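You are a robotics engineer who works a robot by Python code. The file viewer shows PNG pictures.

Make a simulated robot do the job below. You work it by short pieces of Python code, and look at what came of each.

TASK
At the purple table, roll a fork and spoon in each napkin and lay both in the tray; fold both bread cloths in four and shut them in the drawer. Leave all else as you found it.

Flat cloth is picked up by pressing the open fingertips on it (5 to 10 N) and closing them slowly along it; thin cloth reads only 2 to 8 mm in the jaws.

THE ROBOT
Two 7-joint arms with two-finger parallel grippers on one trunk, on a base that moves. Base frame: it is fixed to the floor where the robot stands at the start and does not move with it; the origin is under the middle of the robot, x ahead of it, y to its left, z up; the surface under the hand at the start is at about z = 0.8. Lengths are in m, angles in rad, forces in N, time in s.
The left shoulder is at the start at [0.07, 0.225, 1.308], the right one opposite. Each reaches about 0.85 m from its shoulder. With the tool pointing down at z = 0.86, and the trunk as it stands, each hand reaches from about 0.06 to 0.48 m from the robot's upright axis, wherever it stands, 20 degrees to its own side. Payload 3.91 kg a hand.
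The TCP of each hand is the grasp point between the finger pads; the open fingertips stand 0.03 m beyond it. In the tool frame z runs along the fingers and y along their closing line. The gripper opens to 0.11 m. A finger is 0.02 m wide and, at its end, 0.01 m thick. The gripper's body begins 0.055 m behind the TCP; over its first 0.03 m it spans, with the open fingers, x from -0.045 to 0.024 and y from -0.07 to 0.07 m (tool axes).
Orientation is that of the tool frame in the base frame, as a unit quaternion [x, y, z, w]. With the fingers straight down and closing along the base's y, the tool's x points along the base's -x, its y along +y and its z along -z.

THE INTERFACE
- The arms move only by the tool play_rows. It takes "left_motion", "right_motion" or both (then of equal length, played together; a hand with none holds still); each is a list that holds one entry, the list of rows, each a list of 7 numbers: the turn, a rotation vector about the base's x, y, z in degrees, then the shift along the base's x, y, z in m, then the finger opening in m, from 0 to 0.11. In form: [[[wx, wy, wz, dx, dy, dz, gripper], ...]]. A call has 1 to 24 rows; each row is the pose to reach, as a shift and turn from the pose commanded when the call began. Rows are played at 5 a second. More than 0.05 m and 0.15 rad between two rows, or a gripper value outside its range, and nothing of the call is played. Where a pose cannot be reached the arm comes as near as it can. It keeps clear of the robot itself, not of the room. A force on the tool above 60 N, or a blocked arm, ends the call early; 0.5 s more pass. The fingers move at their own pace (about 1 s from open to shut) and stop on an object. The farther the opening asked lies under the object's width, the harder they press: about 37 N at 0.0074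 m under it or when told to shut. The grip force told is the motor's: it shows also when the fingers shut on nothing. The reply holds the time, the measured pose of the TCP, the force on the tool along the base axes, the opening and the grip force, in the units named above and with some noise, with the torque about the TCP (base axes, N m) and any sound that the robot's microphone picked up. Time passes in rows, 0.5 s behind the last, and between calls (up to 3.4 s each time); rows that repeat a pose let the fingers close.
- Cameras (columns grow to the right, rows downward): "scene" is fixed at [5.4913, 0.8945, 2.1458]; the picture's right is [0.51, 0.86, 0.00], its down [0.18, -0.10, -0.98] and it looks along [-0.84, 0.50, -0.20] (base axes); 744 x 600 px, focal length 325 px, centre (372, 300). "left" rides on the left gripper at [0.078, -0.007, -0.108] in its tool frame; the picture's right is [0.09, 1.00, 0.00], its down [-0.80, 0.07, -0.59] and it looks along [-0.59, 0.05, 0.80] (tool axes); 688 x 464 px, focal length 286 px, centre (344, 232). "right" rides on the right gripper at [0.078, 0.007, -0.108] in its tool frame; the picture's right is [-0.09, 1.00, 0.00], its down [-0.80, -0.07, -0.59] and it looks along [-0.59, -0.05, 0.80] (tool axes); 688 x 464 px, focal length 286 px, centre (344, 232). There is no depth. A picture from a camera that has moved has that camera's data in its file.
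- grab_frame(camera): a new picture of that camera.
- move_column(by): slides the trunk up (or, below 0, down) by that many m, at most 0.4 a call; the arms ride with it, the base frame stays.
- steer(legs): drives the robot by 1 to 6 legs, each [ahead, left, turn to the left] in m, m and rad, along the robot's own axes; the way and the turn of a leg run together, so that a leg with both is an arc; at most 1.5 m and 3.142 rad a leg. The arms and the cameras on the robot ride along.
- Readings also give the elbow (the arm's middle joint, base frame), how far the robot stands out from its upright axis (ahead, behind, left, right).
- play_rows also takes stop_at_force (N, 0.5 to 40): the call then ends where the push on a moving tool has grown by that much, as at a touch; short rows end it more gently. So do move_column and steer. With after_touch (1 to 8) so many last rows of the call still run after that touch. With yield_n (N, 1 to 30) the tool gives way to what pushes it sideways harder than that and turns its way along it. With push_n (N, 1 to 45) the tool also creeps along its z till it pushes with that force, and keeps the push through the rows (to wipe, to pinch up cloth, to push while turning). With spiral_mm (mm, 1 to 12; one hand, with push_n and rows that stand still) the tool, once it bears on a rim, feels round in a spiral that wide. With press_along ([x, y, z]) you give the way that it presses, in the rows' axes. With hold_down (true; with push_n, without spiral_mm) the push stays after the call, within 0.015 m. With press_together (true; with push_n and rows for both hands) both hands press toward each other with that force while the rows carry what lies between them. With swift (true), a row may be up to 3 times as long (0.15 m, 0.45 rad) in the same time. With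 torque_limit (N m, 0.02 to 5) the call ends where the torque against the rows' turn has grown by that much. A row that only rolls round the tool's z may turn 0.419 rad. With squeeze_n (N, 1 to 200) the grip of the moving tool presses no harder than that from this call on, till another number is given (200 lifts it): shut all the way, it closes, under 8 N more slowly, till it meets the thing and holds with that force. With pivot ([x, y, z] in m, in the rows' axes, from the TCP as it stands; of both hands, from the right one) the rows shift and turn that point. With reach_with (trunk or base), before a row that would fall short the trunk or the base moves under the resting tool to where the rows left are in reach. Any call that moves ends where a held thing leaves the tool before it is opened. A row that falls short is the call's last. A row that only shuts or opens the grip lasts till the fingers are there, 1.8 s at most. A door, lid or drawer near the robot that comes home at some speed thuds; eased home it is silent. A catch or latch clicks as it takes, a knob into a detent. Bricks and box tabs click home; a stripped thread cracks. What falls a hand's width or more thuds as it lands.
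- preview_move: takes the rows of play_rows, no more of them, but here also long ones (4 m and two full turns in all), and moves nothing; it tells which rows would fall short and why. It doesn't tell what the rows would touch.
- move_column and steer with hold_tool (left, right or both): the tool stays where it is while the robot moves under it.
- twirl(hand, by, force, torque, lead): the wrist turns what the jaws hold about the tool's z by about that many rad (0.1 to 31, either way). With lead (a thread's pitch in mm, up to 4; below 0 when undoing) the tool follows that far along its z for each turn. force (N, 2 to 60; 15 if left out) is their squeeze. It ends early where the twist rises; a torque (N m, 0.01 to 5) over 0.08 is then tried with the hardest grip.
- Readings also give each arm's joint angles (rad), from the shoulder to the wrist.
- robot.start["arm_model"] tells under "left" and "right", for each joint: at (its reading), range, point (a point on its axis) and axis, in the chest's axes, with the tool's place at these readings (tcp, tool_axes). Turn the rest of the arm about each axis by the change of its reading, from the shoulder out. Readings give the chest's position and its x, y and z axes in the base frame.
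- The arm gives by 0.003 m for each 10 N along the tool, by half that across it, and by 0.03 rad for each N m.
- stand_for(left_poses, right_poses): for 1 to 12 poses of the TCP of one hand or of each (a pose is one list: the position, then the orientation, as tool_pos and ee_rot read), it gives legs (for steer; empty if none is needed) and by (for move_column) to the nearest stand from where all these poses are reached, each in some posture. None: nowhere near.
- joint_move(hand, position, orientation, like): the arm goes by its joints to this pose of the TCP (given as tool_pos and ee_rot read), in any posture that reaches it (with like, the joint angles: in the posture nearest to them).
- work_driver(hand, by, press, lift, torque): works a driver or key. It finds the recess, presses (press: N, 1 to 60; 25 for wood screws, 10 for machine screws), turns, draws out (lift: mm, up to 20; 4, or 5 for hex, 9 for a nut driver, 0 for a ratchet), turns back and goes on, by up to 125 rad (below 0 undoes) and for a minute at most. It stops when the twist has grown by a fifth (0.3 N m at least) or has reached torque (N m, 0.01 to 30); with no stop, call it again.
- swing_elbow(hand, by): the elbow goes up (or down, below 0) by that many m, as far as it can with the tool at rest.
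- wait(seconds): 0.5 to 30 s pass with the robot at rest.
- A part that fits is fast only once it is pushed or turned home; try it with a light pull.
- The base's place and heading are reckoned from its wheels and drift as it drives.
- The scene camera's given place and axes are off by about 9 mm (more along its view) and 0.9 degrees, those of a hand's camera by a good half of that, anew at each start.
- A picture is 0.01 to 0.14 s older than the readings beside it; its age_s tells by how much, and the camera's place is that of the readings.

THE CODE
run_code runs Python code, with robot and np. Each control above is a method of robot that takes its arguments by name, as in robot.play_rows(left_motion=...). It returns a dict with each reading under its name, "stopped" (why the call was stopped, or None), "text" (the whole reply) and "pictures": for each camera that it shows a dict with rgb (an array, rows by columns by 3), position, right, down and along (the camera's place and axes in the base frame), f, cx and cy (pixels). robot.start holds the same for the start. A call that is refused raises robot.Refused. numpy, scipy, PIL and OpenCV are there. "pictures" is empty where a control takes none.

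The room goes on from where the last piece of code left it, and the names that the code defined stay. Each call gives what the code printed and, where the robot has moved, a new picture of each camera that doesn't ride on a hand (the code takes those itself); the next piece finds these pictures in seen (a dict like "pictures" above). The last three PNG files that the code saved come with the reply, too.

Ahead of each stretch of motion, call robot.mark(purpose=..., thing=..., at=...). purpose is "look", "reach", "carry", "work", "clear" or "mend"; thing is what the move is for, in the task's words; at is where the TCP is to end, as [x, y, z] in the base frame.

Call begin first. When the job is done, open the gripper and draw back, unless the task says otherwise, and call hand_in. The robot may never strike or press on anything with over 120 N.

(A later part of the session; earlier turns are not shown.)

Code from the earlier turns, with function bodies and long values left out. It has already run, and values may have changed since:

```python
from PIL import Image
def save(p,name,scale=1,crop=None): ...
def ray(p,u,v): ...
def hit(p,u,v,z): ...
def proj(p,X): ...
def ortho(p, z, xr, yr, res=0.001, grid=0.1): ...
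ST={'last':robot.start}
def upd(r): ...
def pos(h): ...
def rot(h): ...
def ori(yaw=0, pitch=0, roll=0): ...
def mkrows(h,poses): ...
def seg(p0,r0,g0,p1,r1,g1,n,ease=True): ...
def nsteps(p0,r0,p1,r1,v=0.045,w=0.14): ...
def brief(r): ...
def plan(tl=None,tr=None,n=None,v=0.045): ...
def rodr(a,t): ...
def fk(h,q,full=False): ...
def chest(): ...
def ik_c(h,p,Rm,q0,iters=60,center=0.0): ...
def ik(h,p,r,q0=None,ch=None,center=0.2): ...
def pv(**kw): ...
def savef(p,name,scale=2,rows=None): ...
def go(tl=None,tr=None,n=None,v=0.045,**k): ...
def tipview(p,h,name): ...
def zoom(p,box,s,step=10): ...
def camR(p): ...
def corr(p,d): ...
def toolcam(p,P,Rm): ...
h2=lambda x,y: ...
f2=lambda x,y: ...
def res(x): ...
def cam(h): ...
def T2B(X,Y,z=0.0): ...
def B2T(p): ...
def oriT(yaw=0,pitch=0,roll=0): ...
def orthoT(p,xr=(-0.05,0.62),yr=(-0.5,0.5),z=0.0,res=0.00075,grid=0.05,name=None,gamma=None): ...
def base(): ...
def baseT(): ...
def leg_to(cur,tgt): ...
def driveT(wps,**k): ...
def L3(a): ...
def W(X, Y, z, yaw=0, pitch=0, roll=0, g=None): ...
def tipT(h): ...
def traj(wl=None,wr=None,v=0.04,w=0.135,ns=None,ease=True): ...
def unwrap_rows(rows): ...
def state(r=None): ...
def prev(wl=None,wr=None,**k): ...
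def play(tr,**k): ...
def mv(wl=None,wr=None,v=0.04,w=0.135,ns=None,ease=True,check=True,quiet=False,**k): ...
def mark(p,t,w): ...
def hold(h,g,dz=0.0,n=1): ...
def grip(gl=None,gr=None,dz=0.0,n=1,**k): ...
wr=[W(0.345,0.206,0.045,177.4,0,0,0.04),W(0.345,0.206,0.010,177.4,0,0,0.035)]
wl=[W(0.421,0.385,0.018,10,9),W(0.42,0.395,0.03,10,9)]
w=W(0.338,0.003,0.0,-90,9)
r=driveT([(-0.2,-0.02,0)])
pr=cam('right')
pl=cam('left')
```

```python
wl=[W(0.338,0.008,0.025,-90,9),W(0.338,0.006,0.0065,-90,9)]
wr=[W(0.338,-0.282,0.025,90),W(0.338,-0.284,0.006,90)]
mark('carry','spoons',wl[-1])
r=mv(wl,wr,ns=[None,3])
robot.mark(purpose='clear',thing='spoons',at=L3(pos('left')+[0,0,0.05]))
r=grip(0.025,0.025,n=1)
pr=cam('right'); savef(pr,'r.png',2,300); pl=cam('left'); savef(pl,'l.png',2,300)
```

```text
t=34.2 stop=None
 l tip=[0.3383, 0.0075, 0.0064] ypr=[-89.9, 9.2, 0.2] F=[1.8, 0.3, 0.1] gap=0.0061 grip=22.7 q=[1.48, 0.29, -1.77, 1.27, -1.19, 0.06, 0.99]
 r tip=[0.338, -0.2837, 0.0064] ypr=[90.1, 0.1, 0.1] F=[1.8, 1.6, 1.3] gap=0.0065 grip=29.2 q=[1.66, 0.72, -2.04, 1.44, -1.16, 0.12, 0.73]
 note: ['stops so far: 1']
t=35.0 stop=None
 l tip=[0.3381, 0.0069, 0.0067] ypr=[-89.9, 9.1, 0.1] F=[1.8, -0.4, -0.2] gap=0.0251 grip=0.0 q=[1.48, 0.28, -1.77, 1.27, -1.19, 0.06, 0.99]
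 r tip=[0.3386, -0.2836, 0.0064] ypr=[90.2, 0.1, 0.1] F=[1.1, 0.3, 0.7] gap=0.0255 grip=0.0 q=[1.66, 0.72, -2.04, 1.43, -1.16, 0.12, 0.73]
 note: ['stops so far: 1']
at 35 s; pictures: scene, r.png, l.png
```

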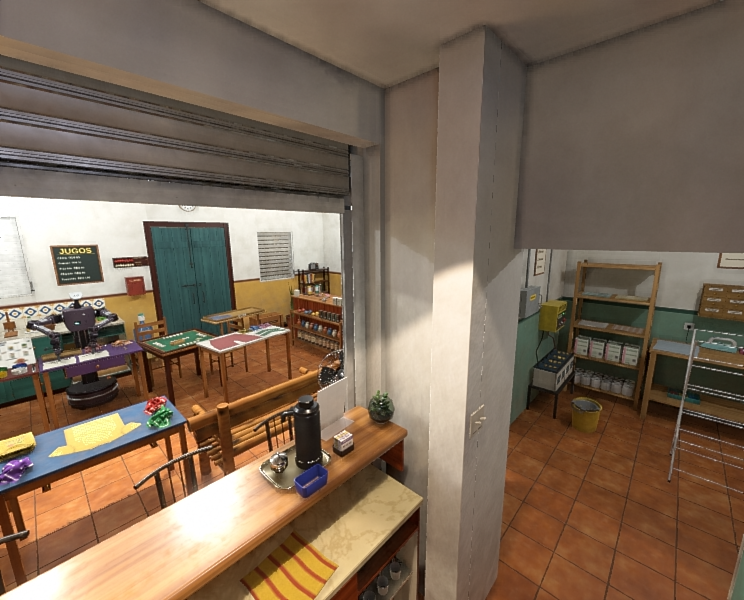

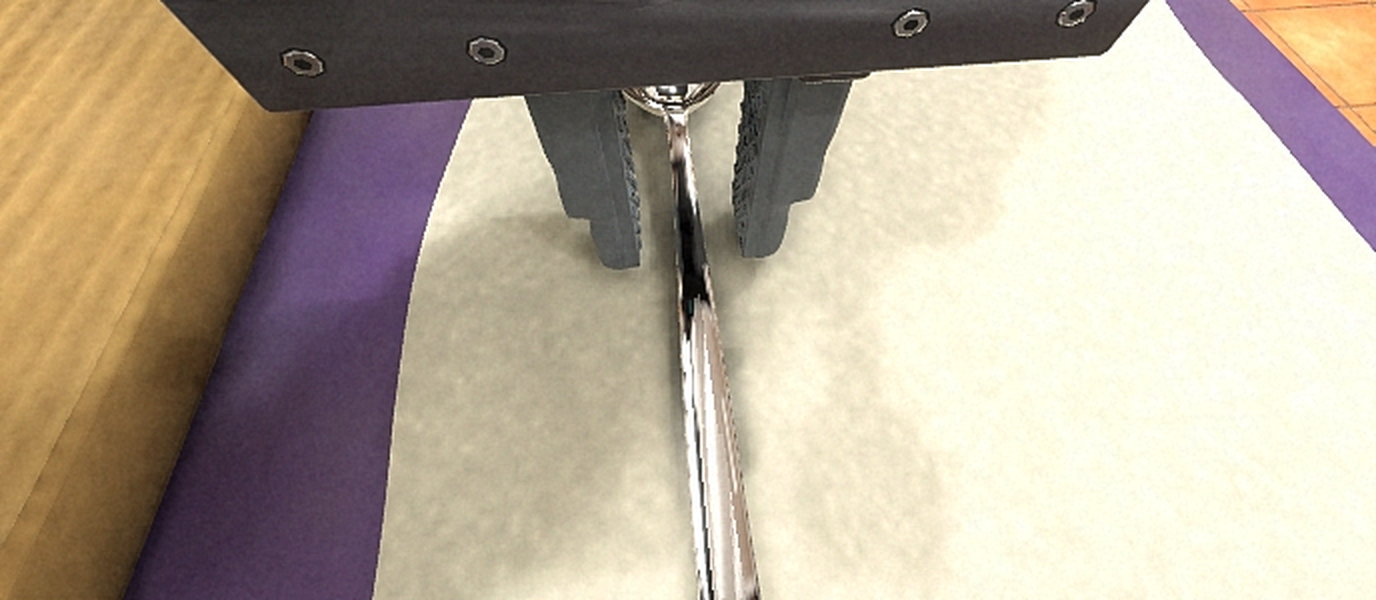

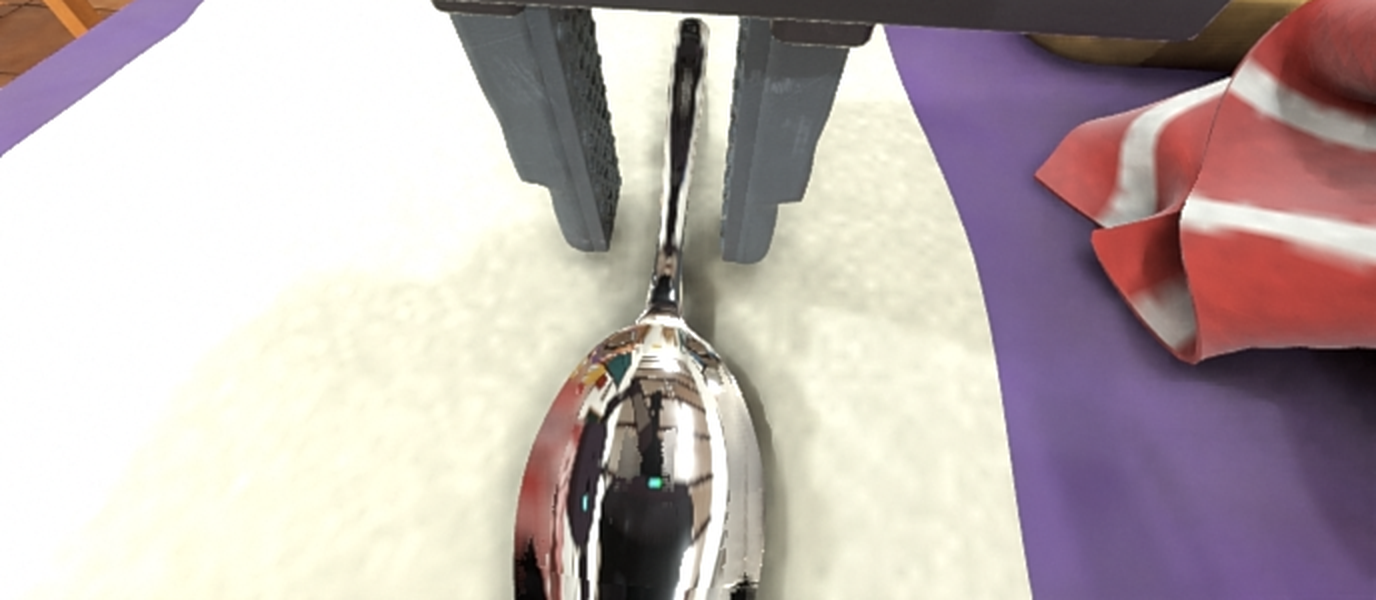

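```python
wl=[W(0.338,0.012,0.04,-90,8,0,0.035),W(0.36,0.17,0.08,-135,3),W(0.372,0.314,0.05,-180,0)]
wr=[W(0.33,-0.28,0.05,90,0,0,0.035),W(0.07,-0.10,0.11,88),W(0.055,0.088,0.06,87)]
mark('reach','forks',wl[-1])
r=mv(wl,wr)
pr=cam('right'); pl=cam('left')
a=orthoT(pl,(0.26,0.52),(0.22,0.40),z=0.008,res=0.0003,grid=0.02); b=orthoT(pr,(-0.04,0.22),(-0.02,0.22),z=0.008,res=0.0003,grid=0.02)
Image.fromarray(np.hstack([a[:860],b[:860]])).save('a.png'); savef(pl,'l.png',2,300); savef(pr,'r.png',2,300)
```

```text
t=39.4 stop=None
 l tip=[0.3717, 0.3146, 0.0491] ypr=[179.7, 0.1, -0.2] F=[1.3, -0.9, 0.1] gap=0.0352 grip=0.1 q=[1.81, 0.69, -2.22, 1.26, -1.15, 0.32, -1.0]
 r tip=[0.0541, 0.0886, 0.0604] ypr=[86.6, -0.1, -0.2] F=[-0.4, 0.7, -0.2] gap=0.0355 grip=0.1 q=[1.79, -0.22, -1.85, 1.9, -1.19, 0.09, 2.18]
 note: ['stops so far: 1']
at 39 s; pictures: scene, a.png, l.png, r.png
```

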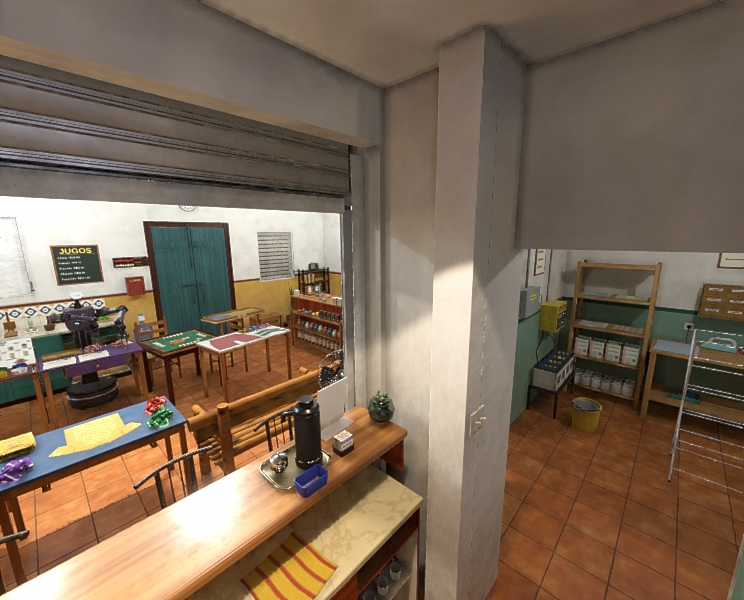

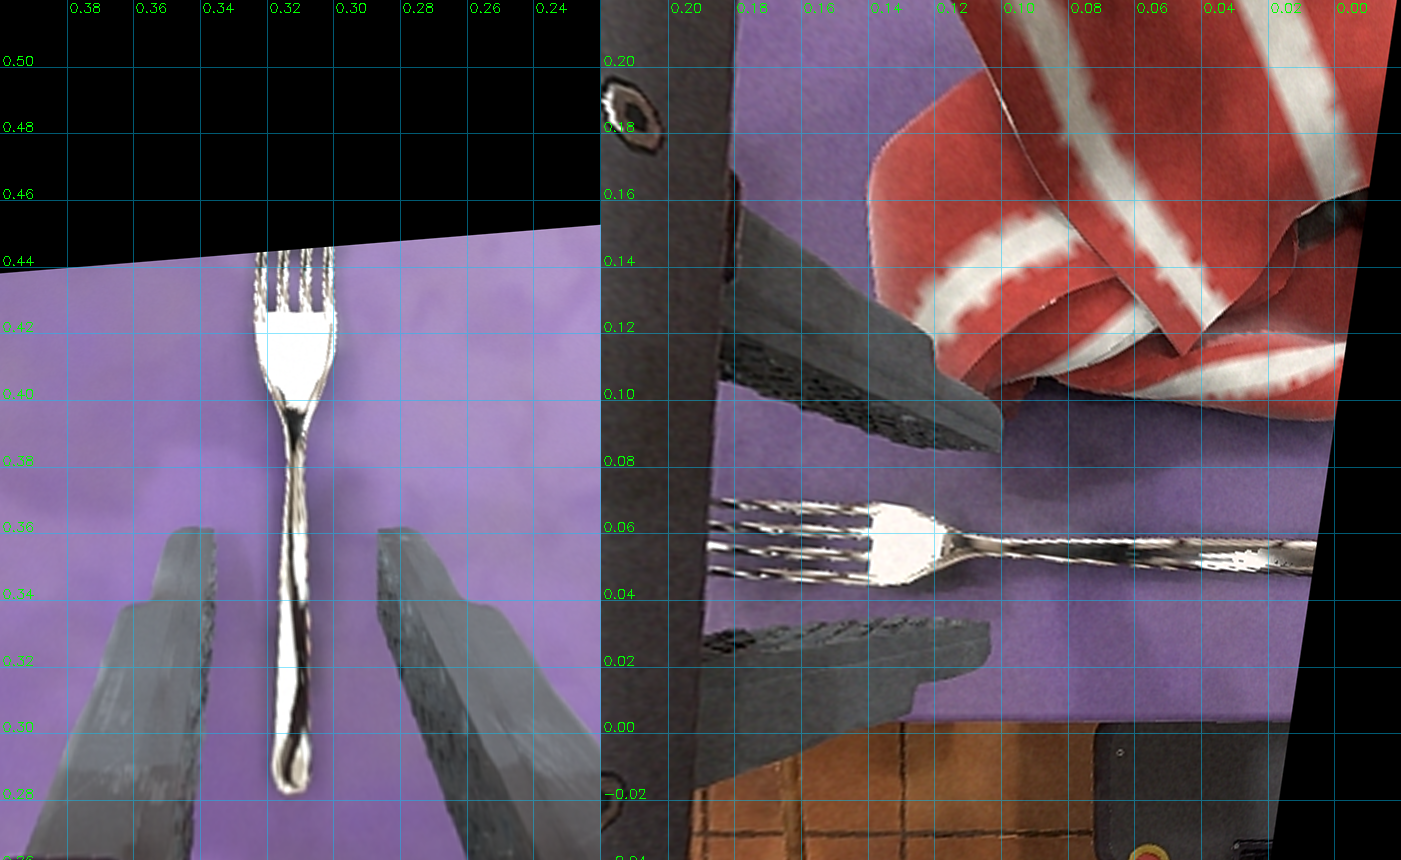

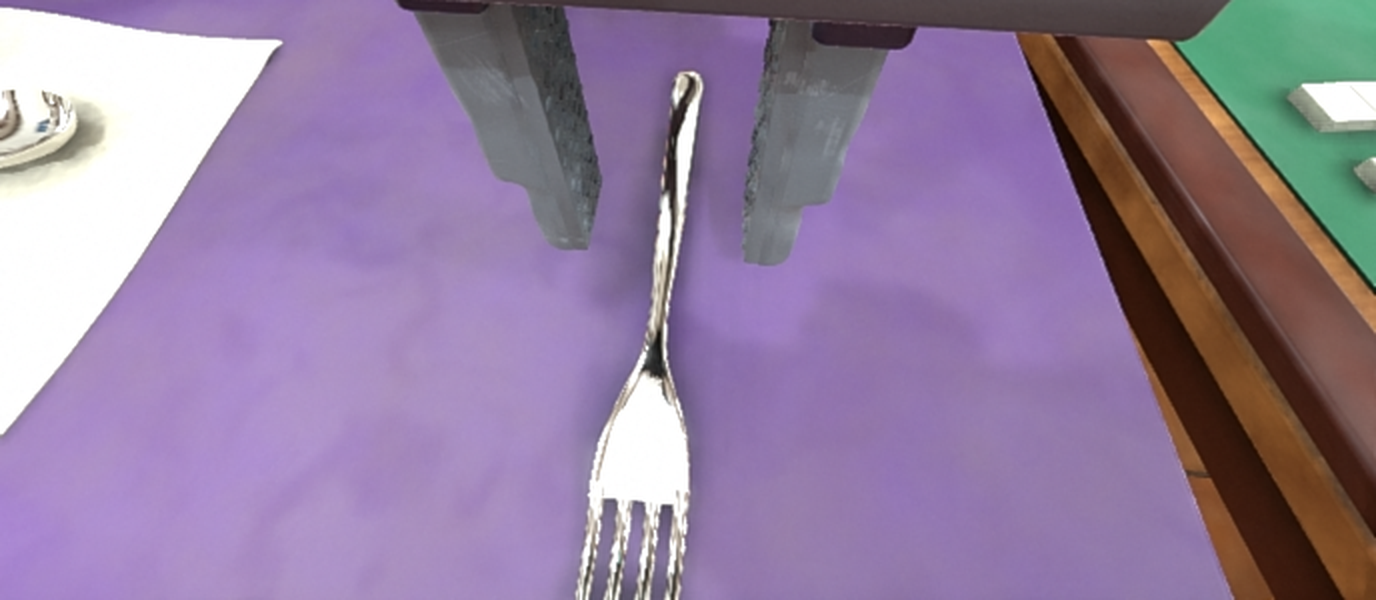

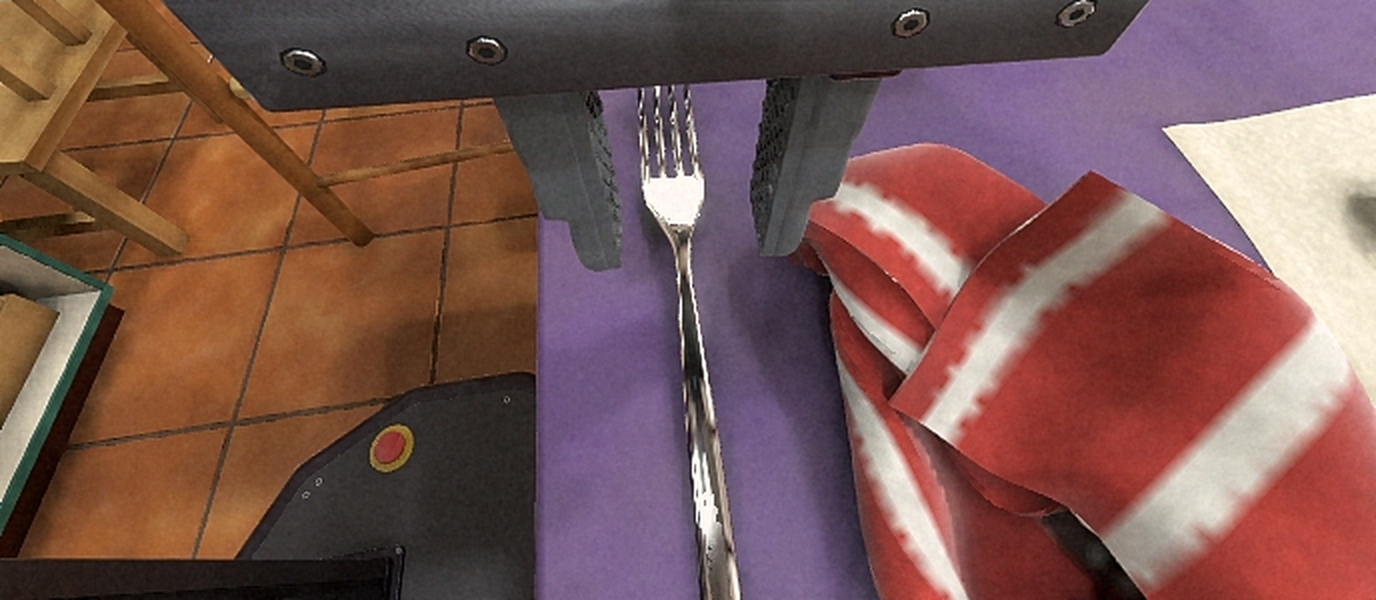

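```python
prF=pr
wl=[W(0.375,0.312,0.012,-180.5,0,0,0.028),W(0.375,0.312,0.0025,-180.5)]
wr=[W(0.055,0.092,0.012,88,0,0,0.028),W(0.055,0.092,0.0025,88)]
r=mv(wl,wr,ns=[None,2])
r=grip(0.0,0.0,n=5,squeeze_n=25)
if min(r['left_finger_gap'],r['right_finger_gap'])>0.003:
    wl=[W(0.375,0.312,0.05,-180),W(0.36,0.2,0.07,-140),W(0.345,0.08,0.06,-105),W(0.338,0.007,0.04,-90)]
    wr=[W(0.055,0.085,0.09,88),W(0.08,-0.10,0.10,89),W(0.28,-0.25,0.07,90),W(0.338,-0.284,0.04,90)]
    mark('carry','forks',wl[-1])
    r=mv(wl,wr)
    pr=cam('right'); savef(pr,'r.png',2,300); pl=cam('left'); savef(pl,'l.png',2,300)
```

```text
t=40.7 stop=None
 l tip=[0.3748, 0.3121, 0.0019] ypr=[179.7, 0.0, 0.3] F=[1.8, -1.6, 0.8] gap=0.0281 grip=0.0 q=[1.7, 0.65, -2.22, 1.19, -1.06, 0.3, -1.0]
 r tip=[0.055, 0.0926, 0.0026] ypr=[88.2, -0.3, 0.0] F=[0.2, 0.6, 0.2] gap=0.0276 grip=0.0 q=[1.68, -0.28, -1.99, 1.81, -1.12, 0.0, 2.1]
 note: ['stops so far: 1']
t=43.7 stop=None
 l tip=[0.3751, 0.312, 0.0027] ypr=[179.7, 0.0, 0.3] F=[2.5, -0.9, -0.6] gap=0.0063 grip=29.4 q=[1.7, 0.65, -2.22, 1.18, -1.07, 0.3, -1.01]
 r tip=[0.0552, 0.092, 0.0027] ypr=[88.3, -0.2, -0.1] F=[-0.1, -0.3, 3.3] gap=0.0063 grip=34.5 q=[1.68, -0.27, -1.99, 1.81, -1.11, -0.0, 2.1]
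 note: ['stops so far: 1']
t=48.3 stop=None
 l tip=[0.3378, 0.007, 0.0397] ypr=[-90.2, -0.0, -0.3] F=[1.4, -1.1, -0.8] gap=0.0063 grip=28.6 q=[1.66, 0.13, -1.95, 1.24, -1.25, 0.2, 1.12]
 r tip=[0.3383, -0.2845, 0.0397] ypr=[89.8, 0.1, 0.4] F=[0.0, 1.3, -1.4] gap=0.0063 grip=34.5 q=[1.81, 0.7, -2.18, 1.49, -1.14, 0.22, 0.79]
 note: ['stops so far: 1']
at 48 s; pictures: scene, r.png, l.png
```

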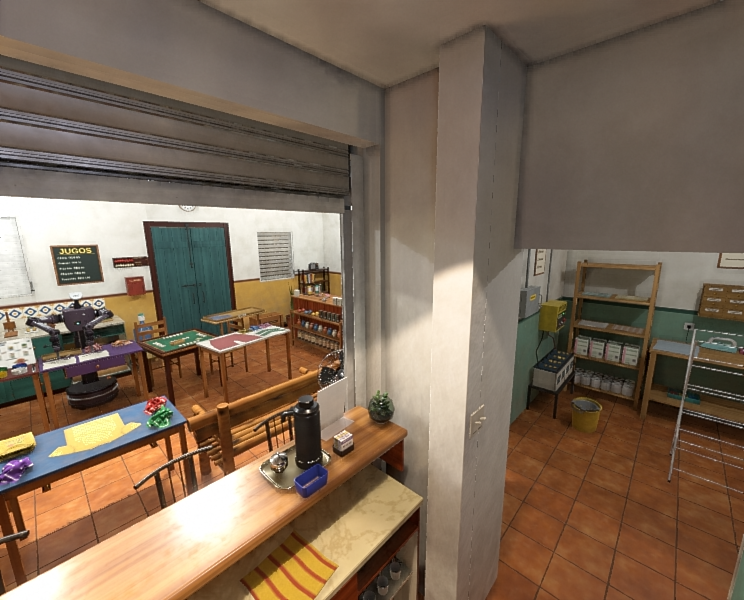

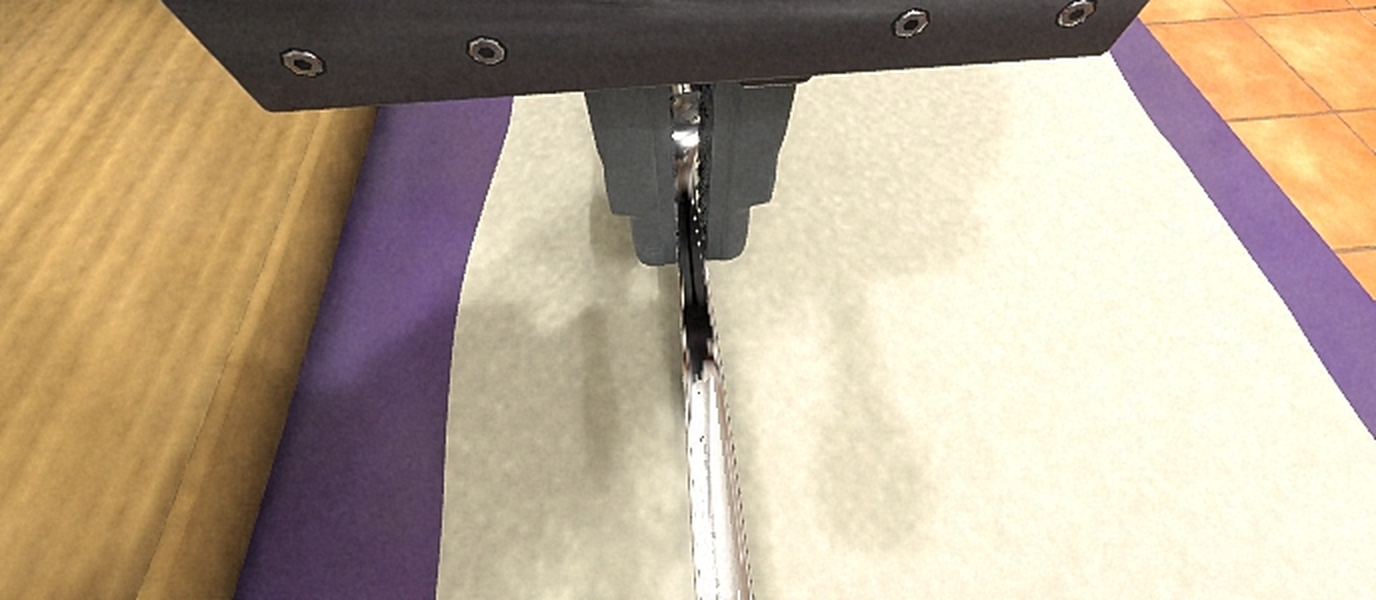

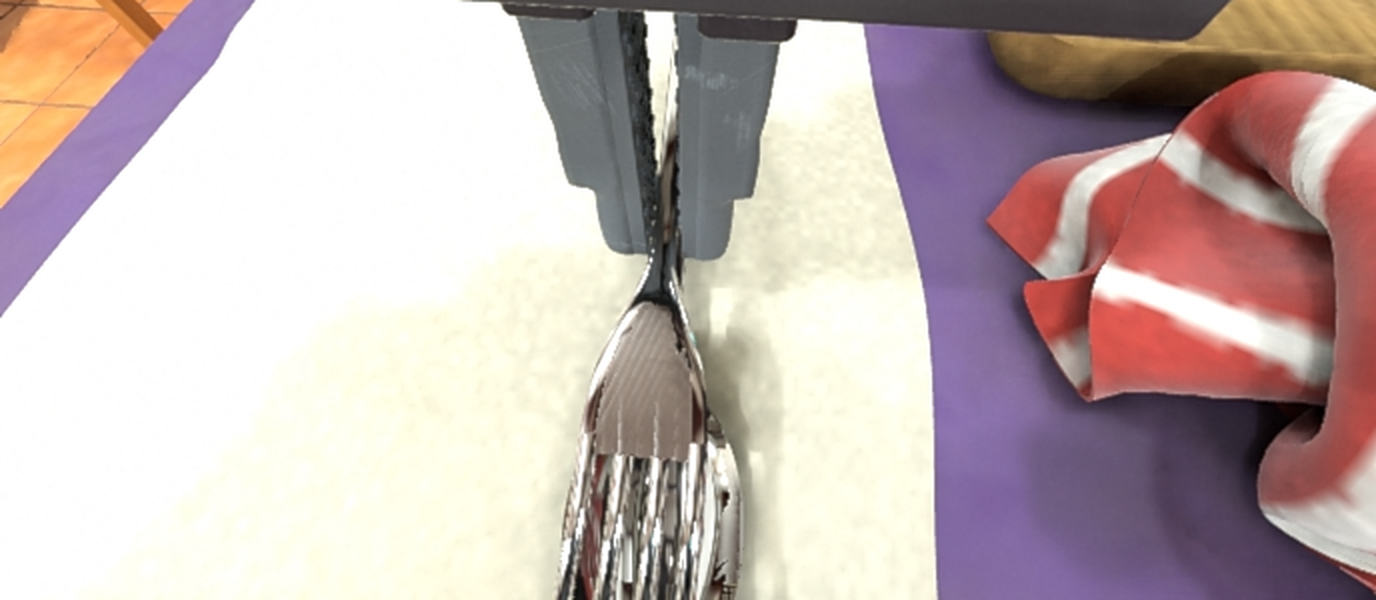

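```python
r=mv([W(0.338,0.007,0.024,-90)],[W(0.338,-0.284,0.024,90)],quiet=True)
r=mv([W(0.338,0.007,0.014,-90)],[W(0.338,-0.284,0.014,90)],v=0.0025,ease=False,stop_at_force=5)
pr=cam('right'); savef(pr,'r.png',2,300); pl=cam('left'); savef(pl,'l.png',2,300)
```

```text
t=50.8 stop=stopped in row 5 (left hand): the force on the tool changed by as much as was asked; the commanded pose now lies on the row's line, as far along as the tool got
 l tip=[0.3384, 0.0063, 0.0169] ypr=[-89.9, -0.2, 0.0] F=[-0.5, -1.6, 1.9] gap=0.0063 grip=29.3 q=[1.62, 0.12, -1.97, 1.21, -1.22, 0.17, 1.11]
 r tip=[0.338, -0.2848, 0.0161] ypr=[90.0, -0.1, 0.2] F=[-0.2, -0.1, -2.1] gap=0.0063 grip=33.9 q=[1.76, 0.69, -2.18, 1.47, -1.1, 0.19, 0.78]
 note: ['stops so far: 1', "stopped in row 5 (left hand): the force on the tool changed by as much as was asked; the commanded pose now lies on the row's line, as far along as the tool got"]
at 51 s; pictures: scene, r.png, l.png
```

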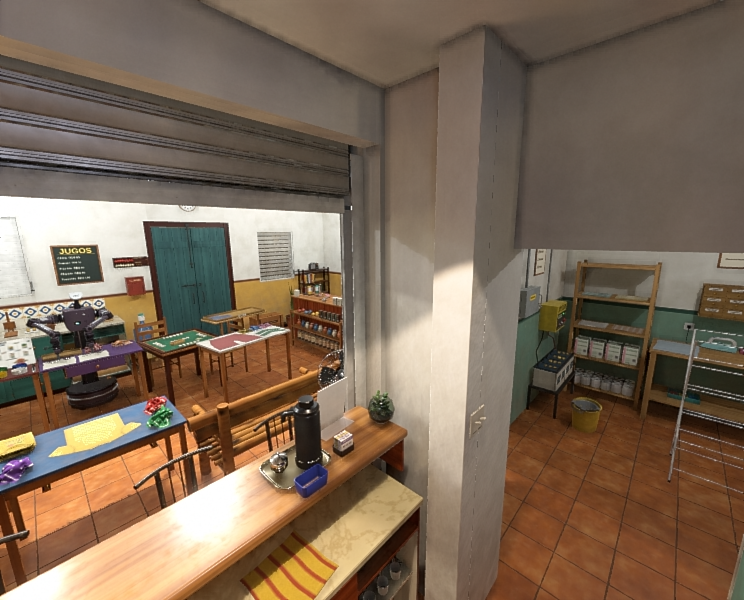

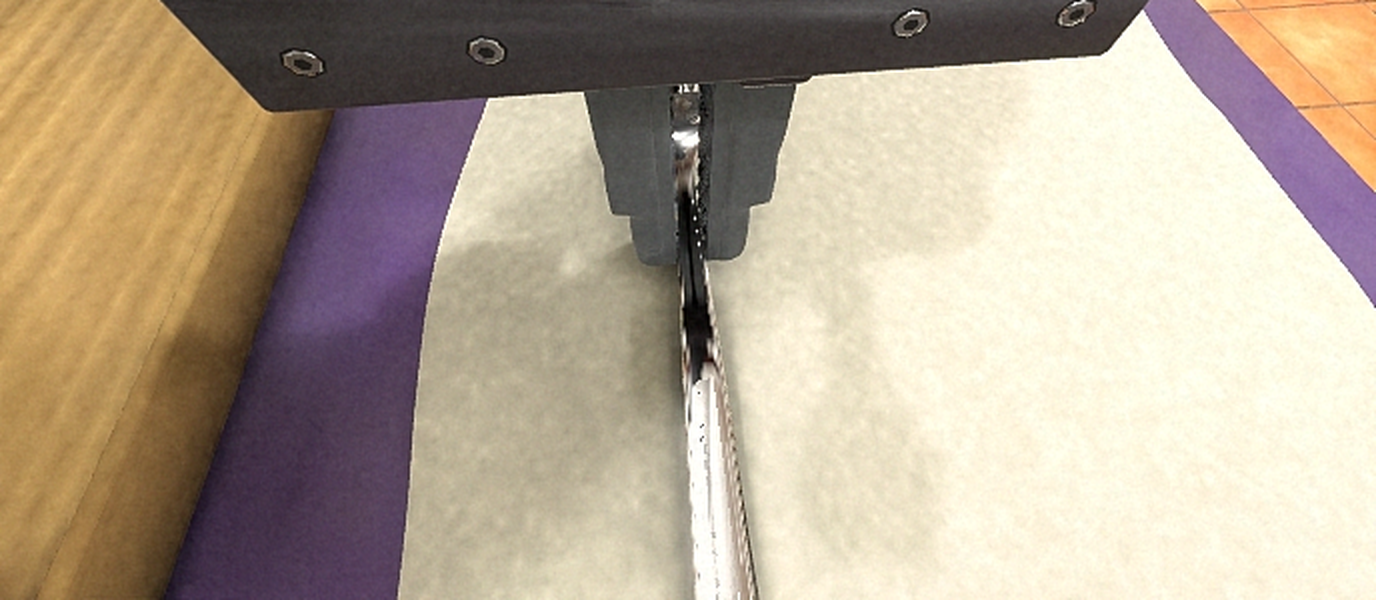

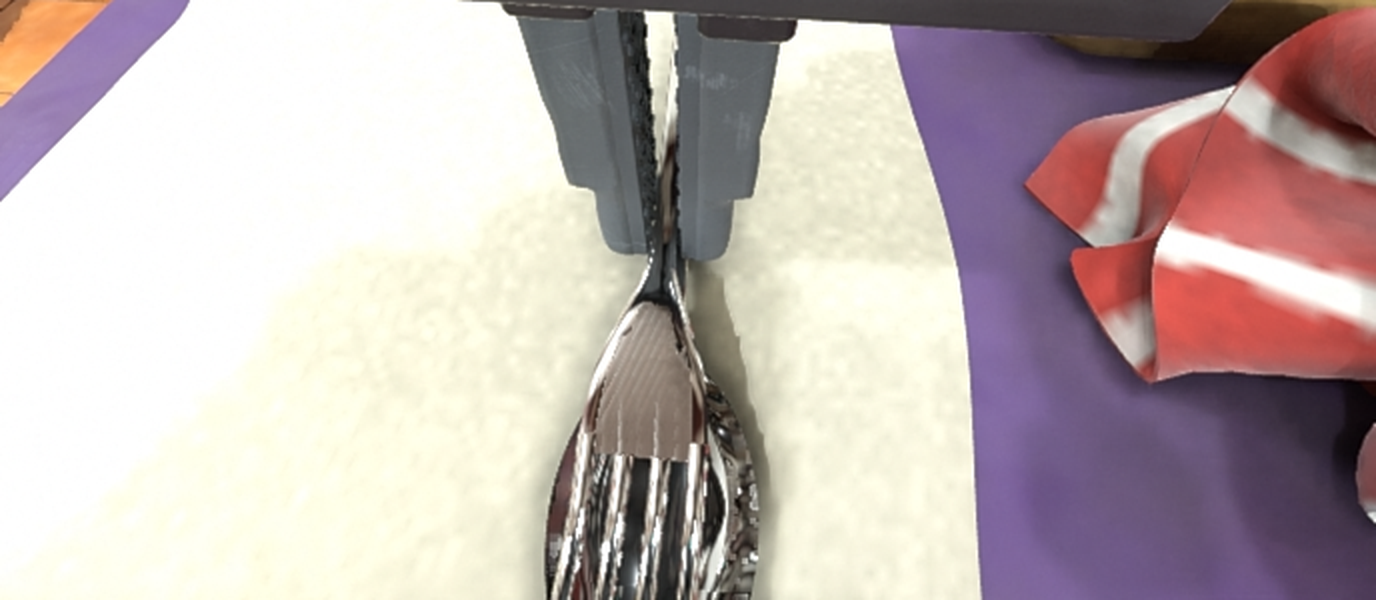

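```python
robot.mark(purpose='clear',thing='forks',at=L3(pos('left')+[0,0,0.15]))
r=grip(0.016,0.016,n=1)
r=mv([W(0.338,0.008,0.035,-90,0,0,0.035),W(0.32,0.04,0.17,-90,0,0,0.08)],[W(0.338,-0.285,0.035,90,0,0,0.035),W(0.32,-0.32,0.17,90,0,0,0.08)],ns=[3,None])
pr=cam('right'); pl=cam('left')
a=orthoT(pl,(0.2,0.58),(-0.18,0.18),z=0.004,res=0.0005); b=orthoT(pr,(0.2,0.58),(-0.46,-0.1),z=0.004,res=0.0005)
Image.fromarray(np.hstack([a,b])).save('a.png')
g3=lambda x,y:((1376-x)/2-0.5,(600-y)/2-0.5)
for nm,xy in (('cab corner',(122,308)),('cab b',(12,555)),('chair leg',(365,243)),('chair leg2',(183,250))):
    print(nm,np.round(B2T(hit(prF,*g3(*xy),0.0)),3))
```

```text
t=51.6 stop=None
 l tip=[0.3389, 0.0062, 0.0172] ypr=[-89.9, -0.2, -0.1] F=[-1.0, -1.3, 1.7] gap=0.0163 grip=0.2 q=[1.62, 0.11, -1.97, 1.2, -1.22, 0.18, 1.11]
 r tip=[0.3379, -0.2839, 0.0162] ypr=[90.0, 0.0, 0.2] F=[0.8, 0.3, 0.6] gap=0.0161 grip=0.2 q=[1.76, 0.69, -2.18, 1.47, -1.1, 0.19, 0.79]
 note: ['stops so far: 1']
t=54.4 stop=None
 l tip=[0.3196, 0.0408, 0.1697] ypr=[-90.4, 0.5, 0.3] F=[0.9, -1.5, -0.6] gap=0.0802 grip=0.1 q=[2.06, 0.26, -2.05, 1.53, -1.23, 0.48, 1.23]
 r tip=[0.3195, -0.3195, 0.1701] ypr=[90.0, -0.1, 0.2] F=[1.6, 0.7, -1.2] gap=0.0804 grip=0.1 q=[2.14, 0.82, -2.2, 1.62, -1.37, 0.37, 0.72]
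 note: ['stops so far: 1']
cab corner [-0.902  0.517 -0.8  ]
cab b [-0.902  0.158 -0.8  ]
chair leg [-0.496  0.585 -0.8  ]
chair leg2 [-0.836  0.621 -0.8  ]
at 54 s; pictures: scene, a.png
```

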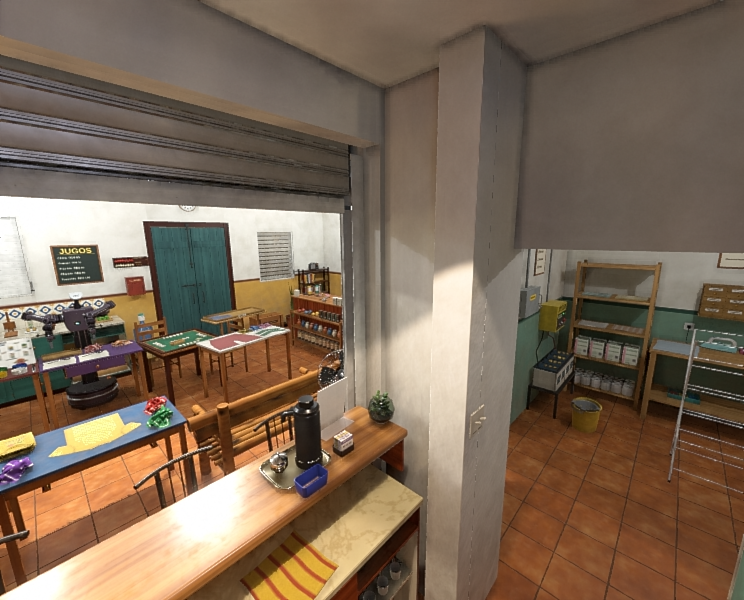

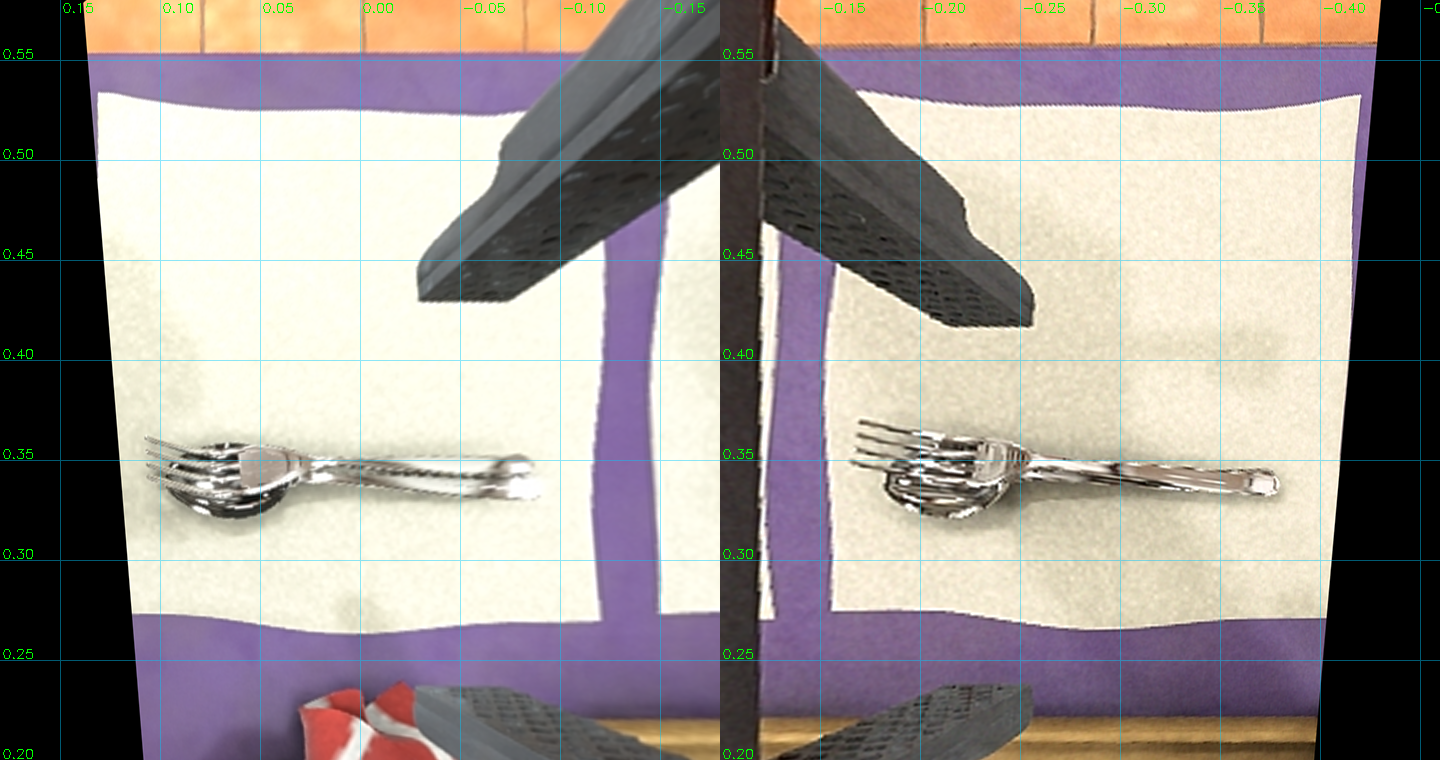

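```python
def scene(n=6):
    fr=[robot.grab_frame(camera='scene')['pictures']['scene'] for i in range(n)]
    p=dict(fr[0]); p['rgb']=np.mean([f['rgb'] for f in fr],0).astype(np.uint8); return p
ps=scene()
Image.fromarray(zoom(ps,(0,280,170,440),8)).save('a.png')
for X,Y in ((0,0.45),(0.555,0.45),(0.555,-0.45),(0,-0.45)): print(X,Y,np.round(proj(corr(ps,np.zeros(6)),T2B(X,Y))[0],1))
```

```text
0 0.45 [129.4 334.7]
0.555 0.45 [139.5 344.4]
0.555 -0.45 [ 34.7 366. ]
0 -0.45 [ 33.4 352.4]
at 54 s; pictures: a.png
```

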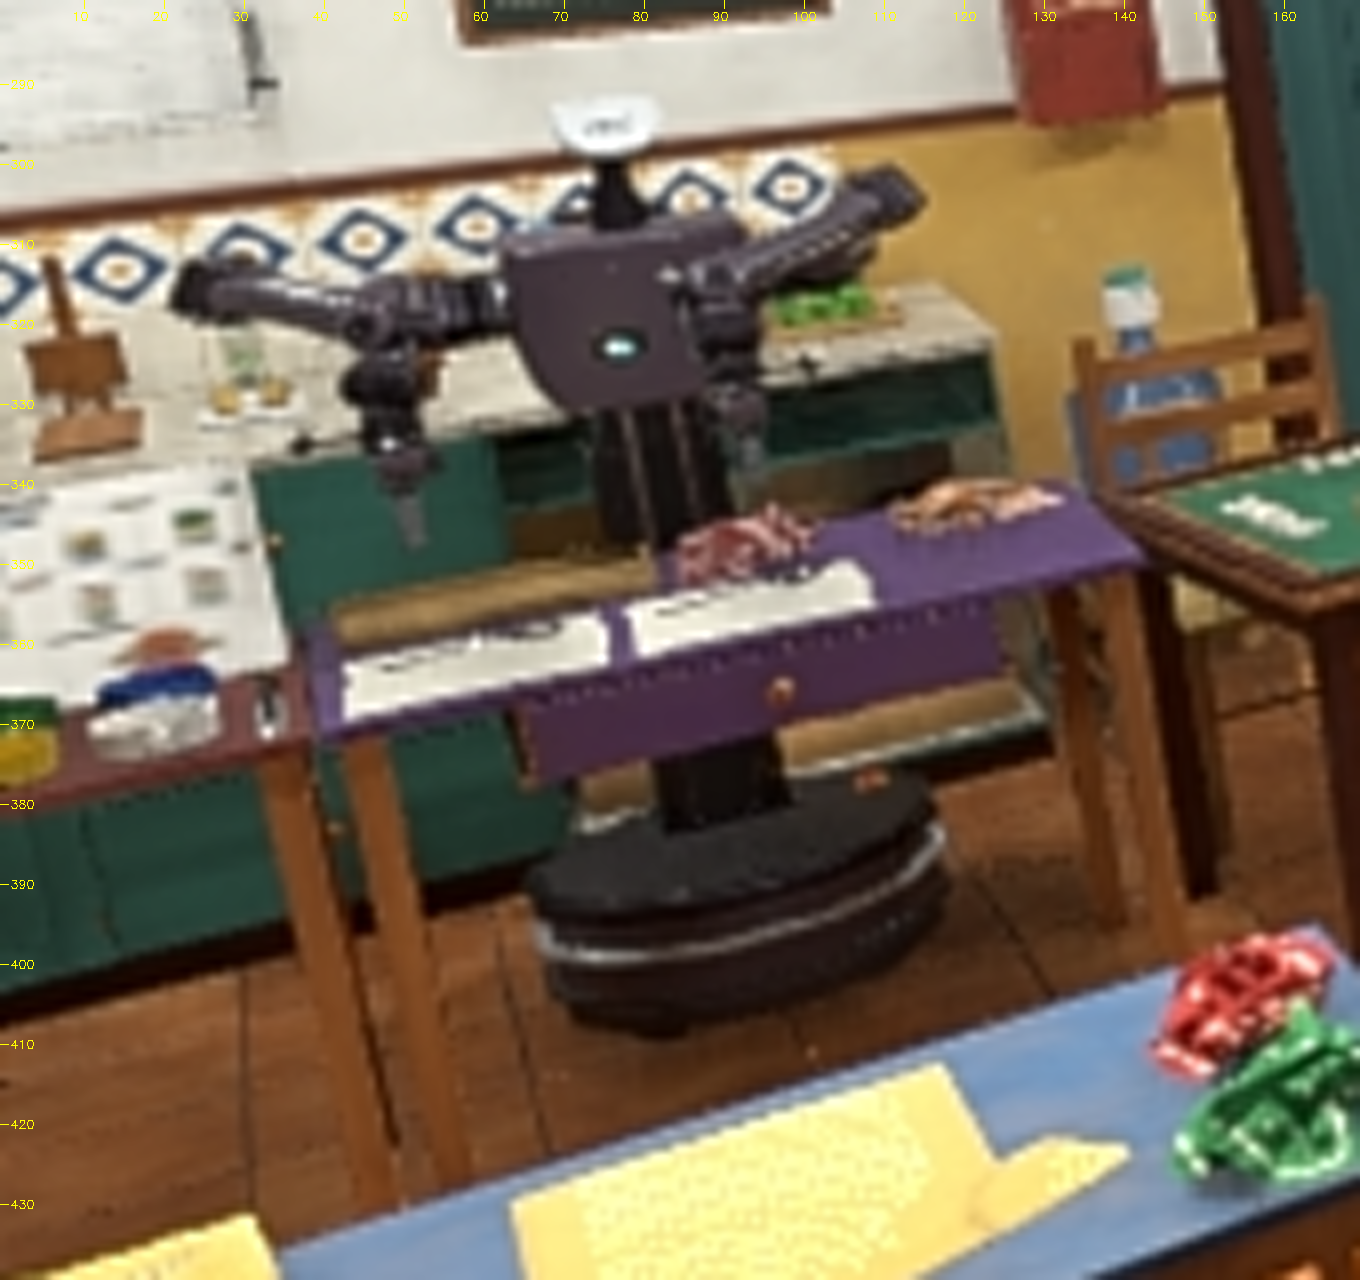

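```python
b=baseT()
for z in (0.2,0.25,0.3):
    print(z,[np.round(B2T(hit(prF,*g3(*xy),z))[:2]-b[:2],3).tolist() for xy in ((535,374),(410,390),(290,472),(238,556))])
print([np.round(B2T(hit(prF,*g3(*xy),0.25))[:2]-b[:2],3).tolist() for xy in ((403,550),)])
wl=[W(0.27,0.12,0.22,-45,20),W(0.27,0.15,0.25,-10,42,0,0.11)]
wr=[W(0.27,-0.25,0.22,45,15),W(0.27,-0.22,0.25,-10,30,0,0.11)]
print(prev(wl,wr))
```

```text
0.2 [[0.068, 0.262], [-0.094, 0.265], [-0.226, 0.19], [-0.263, 0.113]]
0.25 [[0.079, 0.248], [-0.073, 0.251], [-0.197, 0.181], [-0.231, 0.108]]
0.3 [[0.09, 0.234], [-0.052, 0.237], [-0.168, 0.171], [-0.2, 0.103]]
[[-0.059, 0.088]]
(15, 'right hand would fall short: row 15 (row 15: joint 5, 7 at its end (1 is at the shoulder); short by 0.003 m and 0.052 rad; the last pose is in reach with the trunk moved by -0.1 m; with reach_with the robot looks for a place from which the rows are in reach)')
at 54 s; pictures: scene
```

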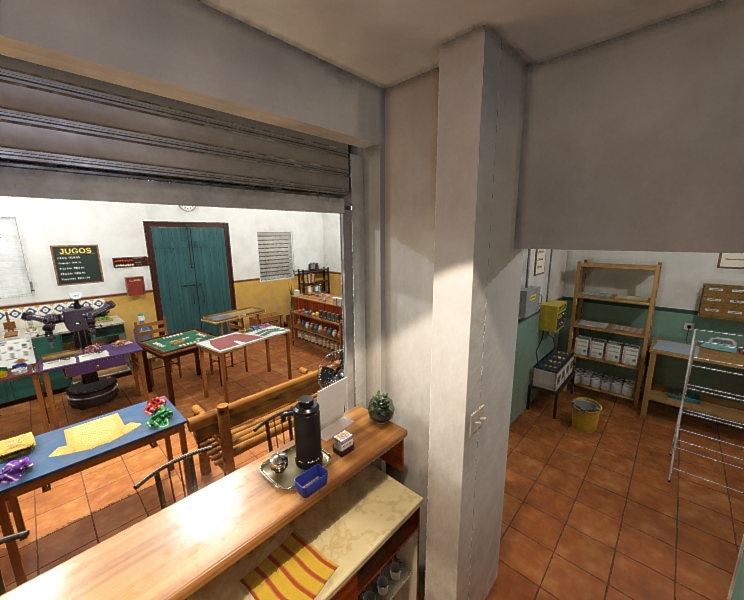

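```python
wl=[W(0.27,0.12,0.21,-45,20),W(0.25,0.12,0.22,-5,43,0,0.11)]
wr=[W(0.27,-0.25,0.21,45,10),W(0.24,-0.18,0.22,8,20,0,0.11)]
robot.mark(purpose='reach',thing='napkins, from the drawer side of the purple table',at=L3(T2B(0.27,0.0,0.03)))
r=mv(wl,wr)
r=upd(robot.move_column(by=0.23))
r=driveT([(-0.43,-0.2,-90)])
print(r['stands out'])
pr=cam('right'); pl=cam('left'); savef(pl,'l.png',2,300); savef(pr,'r.png',2,300)
_=orthoT(pl,(-1.6,2.0),(-4.0,0.0),z=-0.8,res=0.003,grid=0.5,name='a.png')
```

```text
t=58.4 stop=None
 l tip=[0.2519, 0.1201, 0.2193] ypr=[-7.0, 41.7, 0.2] F=[2.0, -0.6, -0.8] gap=0.1079 grip=0.1 q=[1.86, 0.89, -1.61, 2.47, -1.46, -0.47, 3.02]
 r tip=[0.2407, -0.1812, 0.2201] ypr=[8.0, 19.8, -0.1] F=[-0.2, 0.3, -0.7] gap=0.1074 grip=0.0 q=[2.27, 0.87, -1.96, 2.28, -1.3, 0.1, 2.83]
 note: ['stops so far: 1']
legs [[-0.044, -0.324, -1.58]]
t=66.0 stop=None
 l p=[0.2879, -0.8908, 1.2707] F=[-0.3, -1.5, 1.7] gap=0.1079 grip=0.1 elbow=[0.53, -0.642, 1.487]
 r p=[-0.0043, -0.9775, 1.2783] F=[-1.6, -1.9, -1.3] gap=0.1074 grip=0.0 elbow=[-0.328, -0.872, 1.559]
baseT [-0.432 -0.199] -88.8
[0.47, 0.26, 0.51, 0.51]
at 66 s; pictures: scene, l.png, r.png, a.png
```

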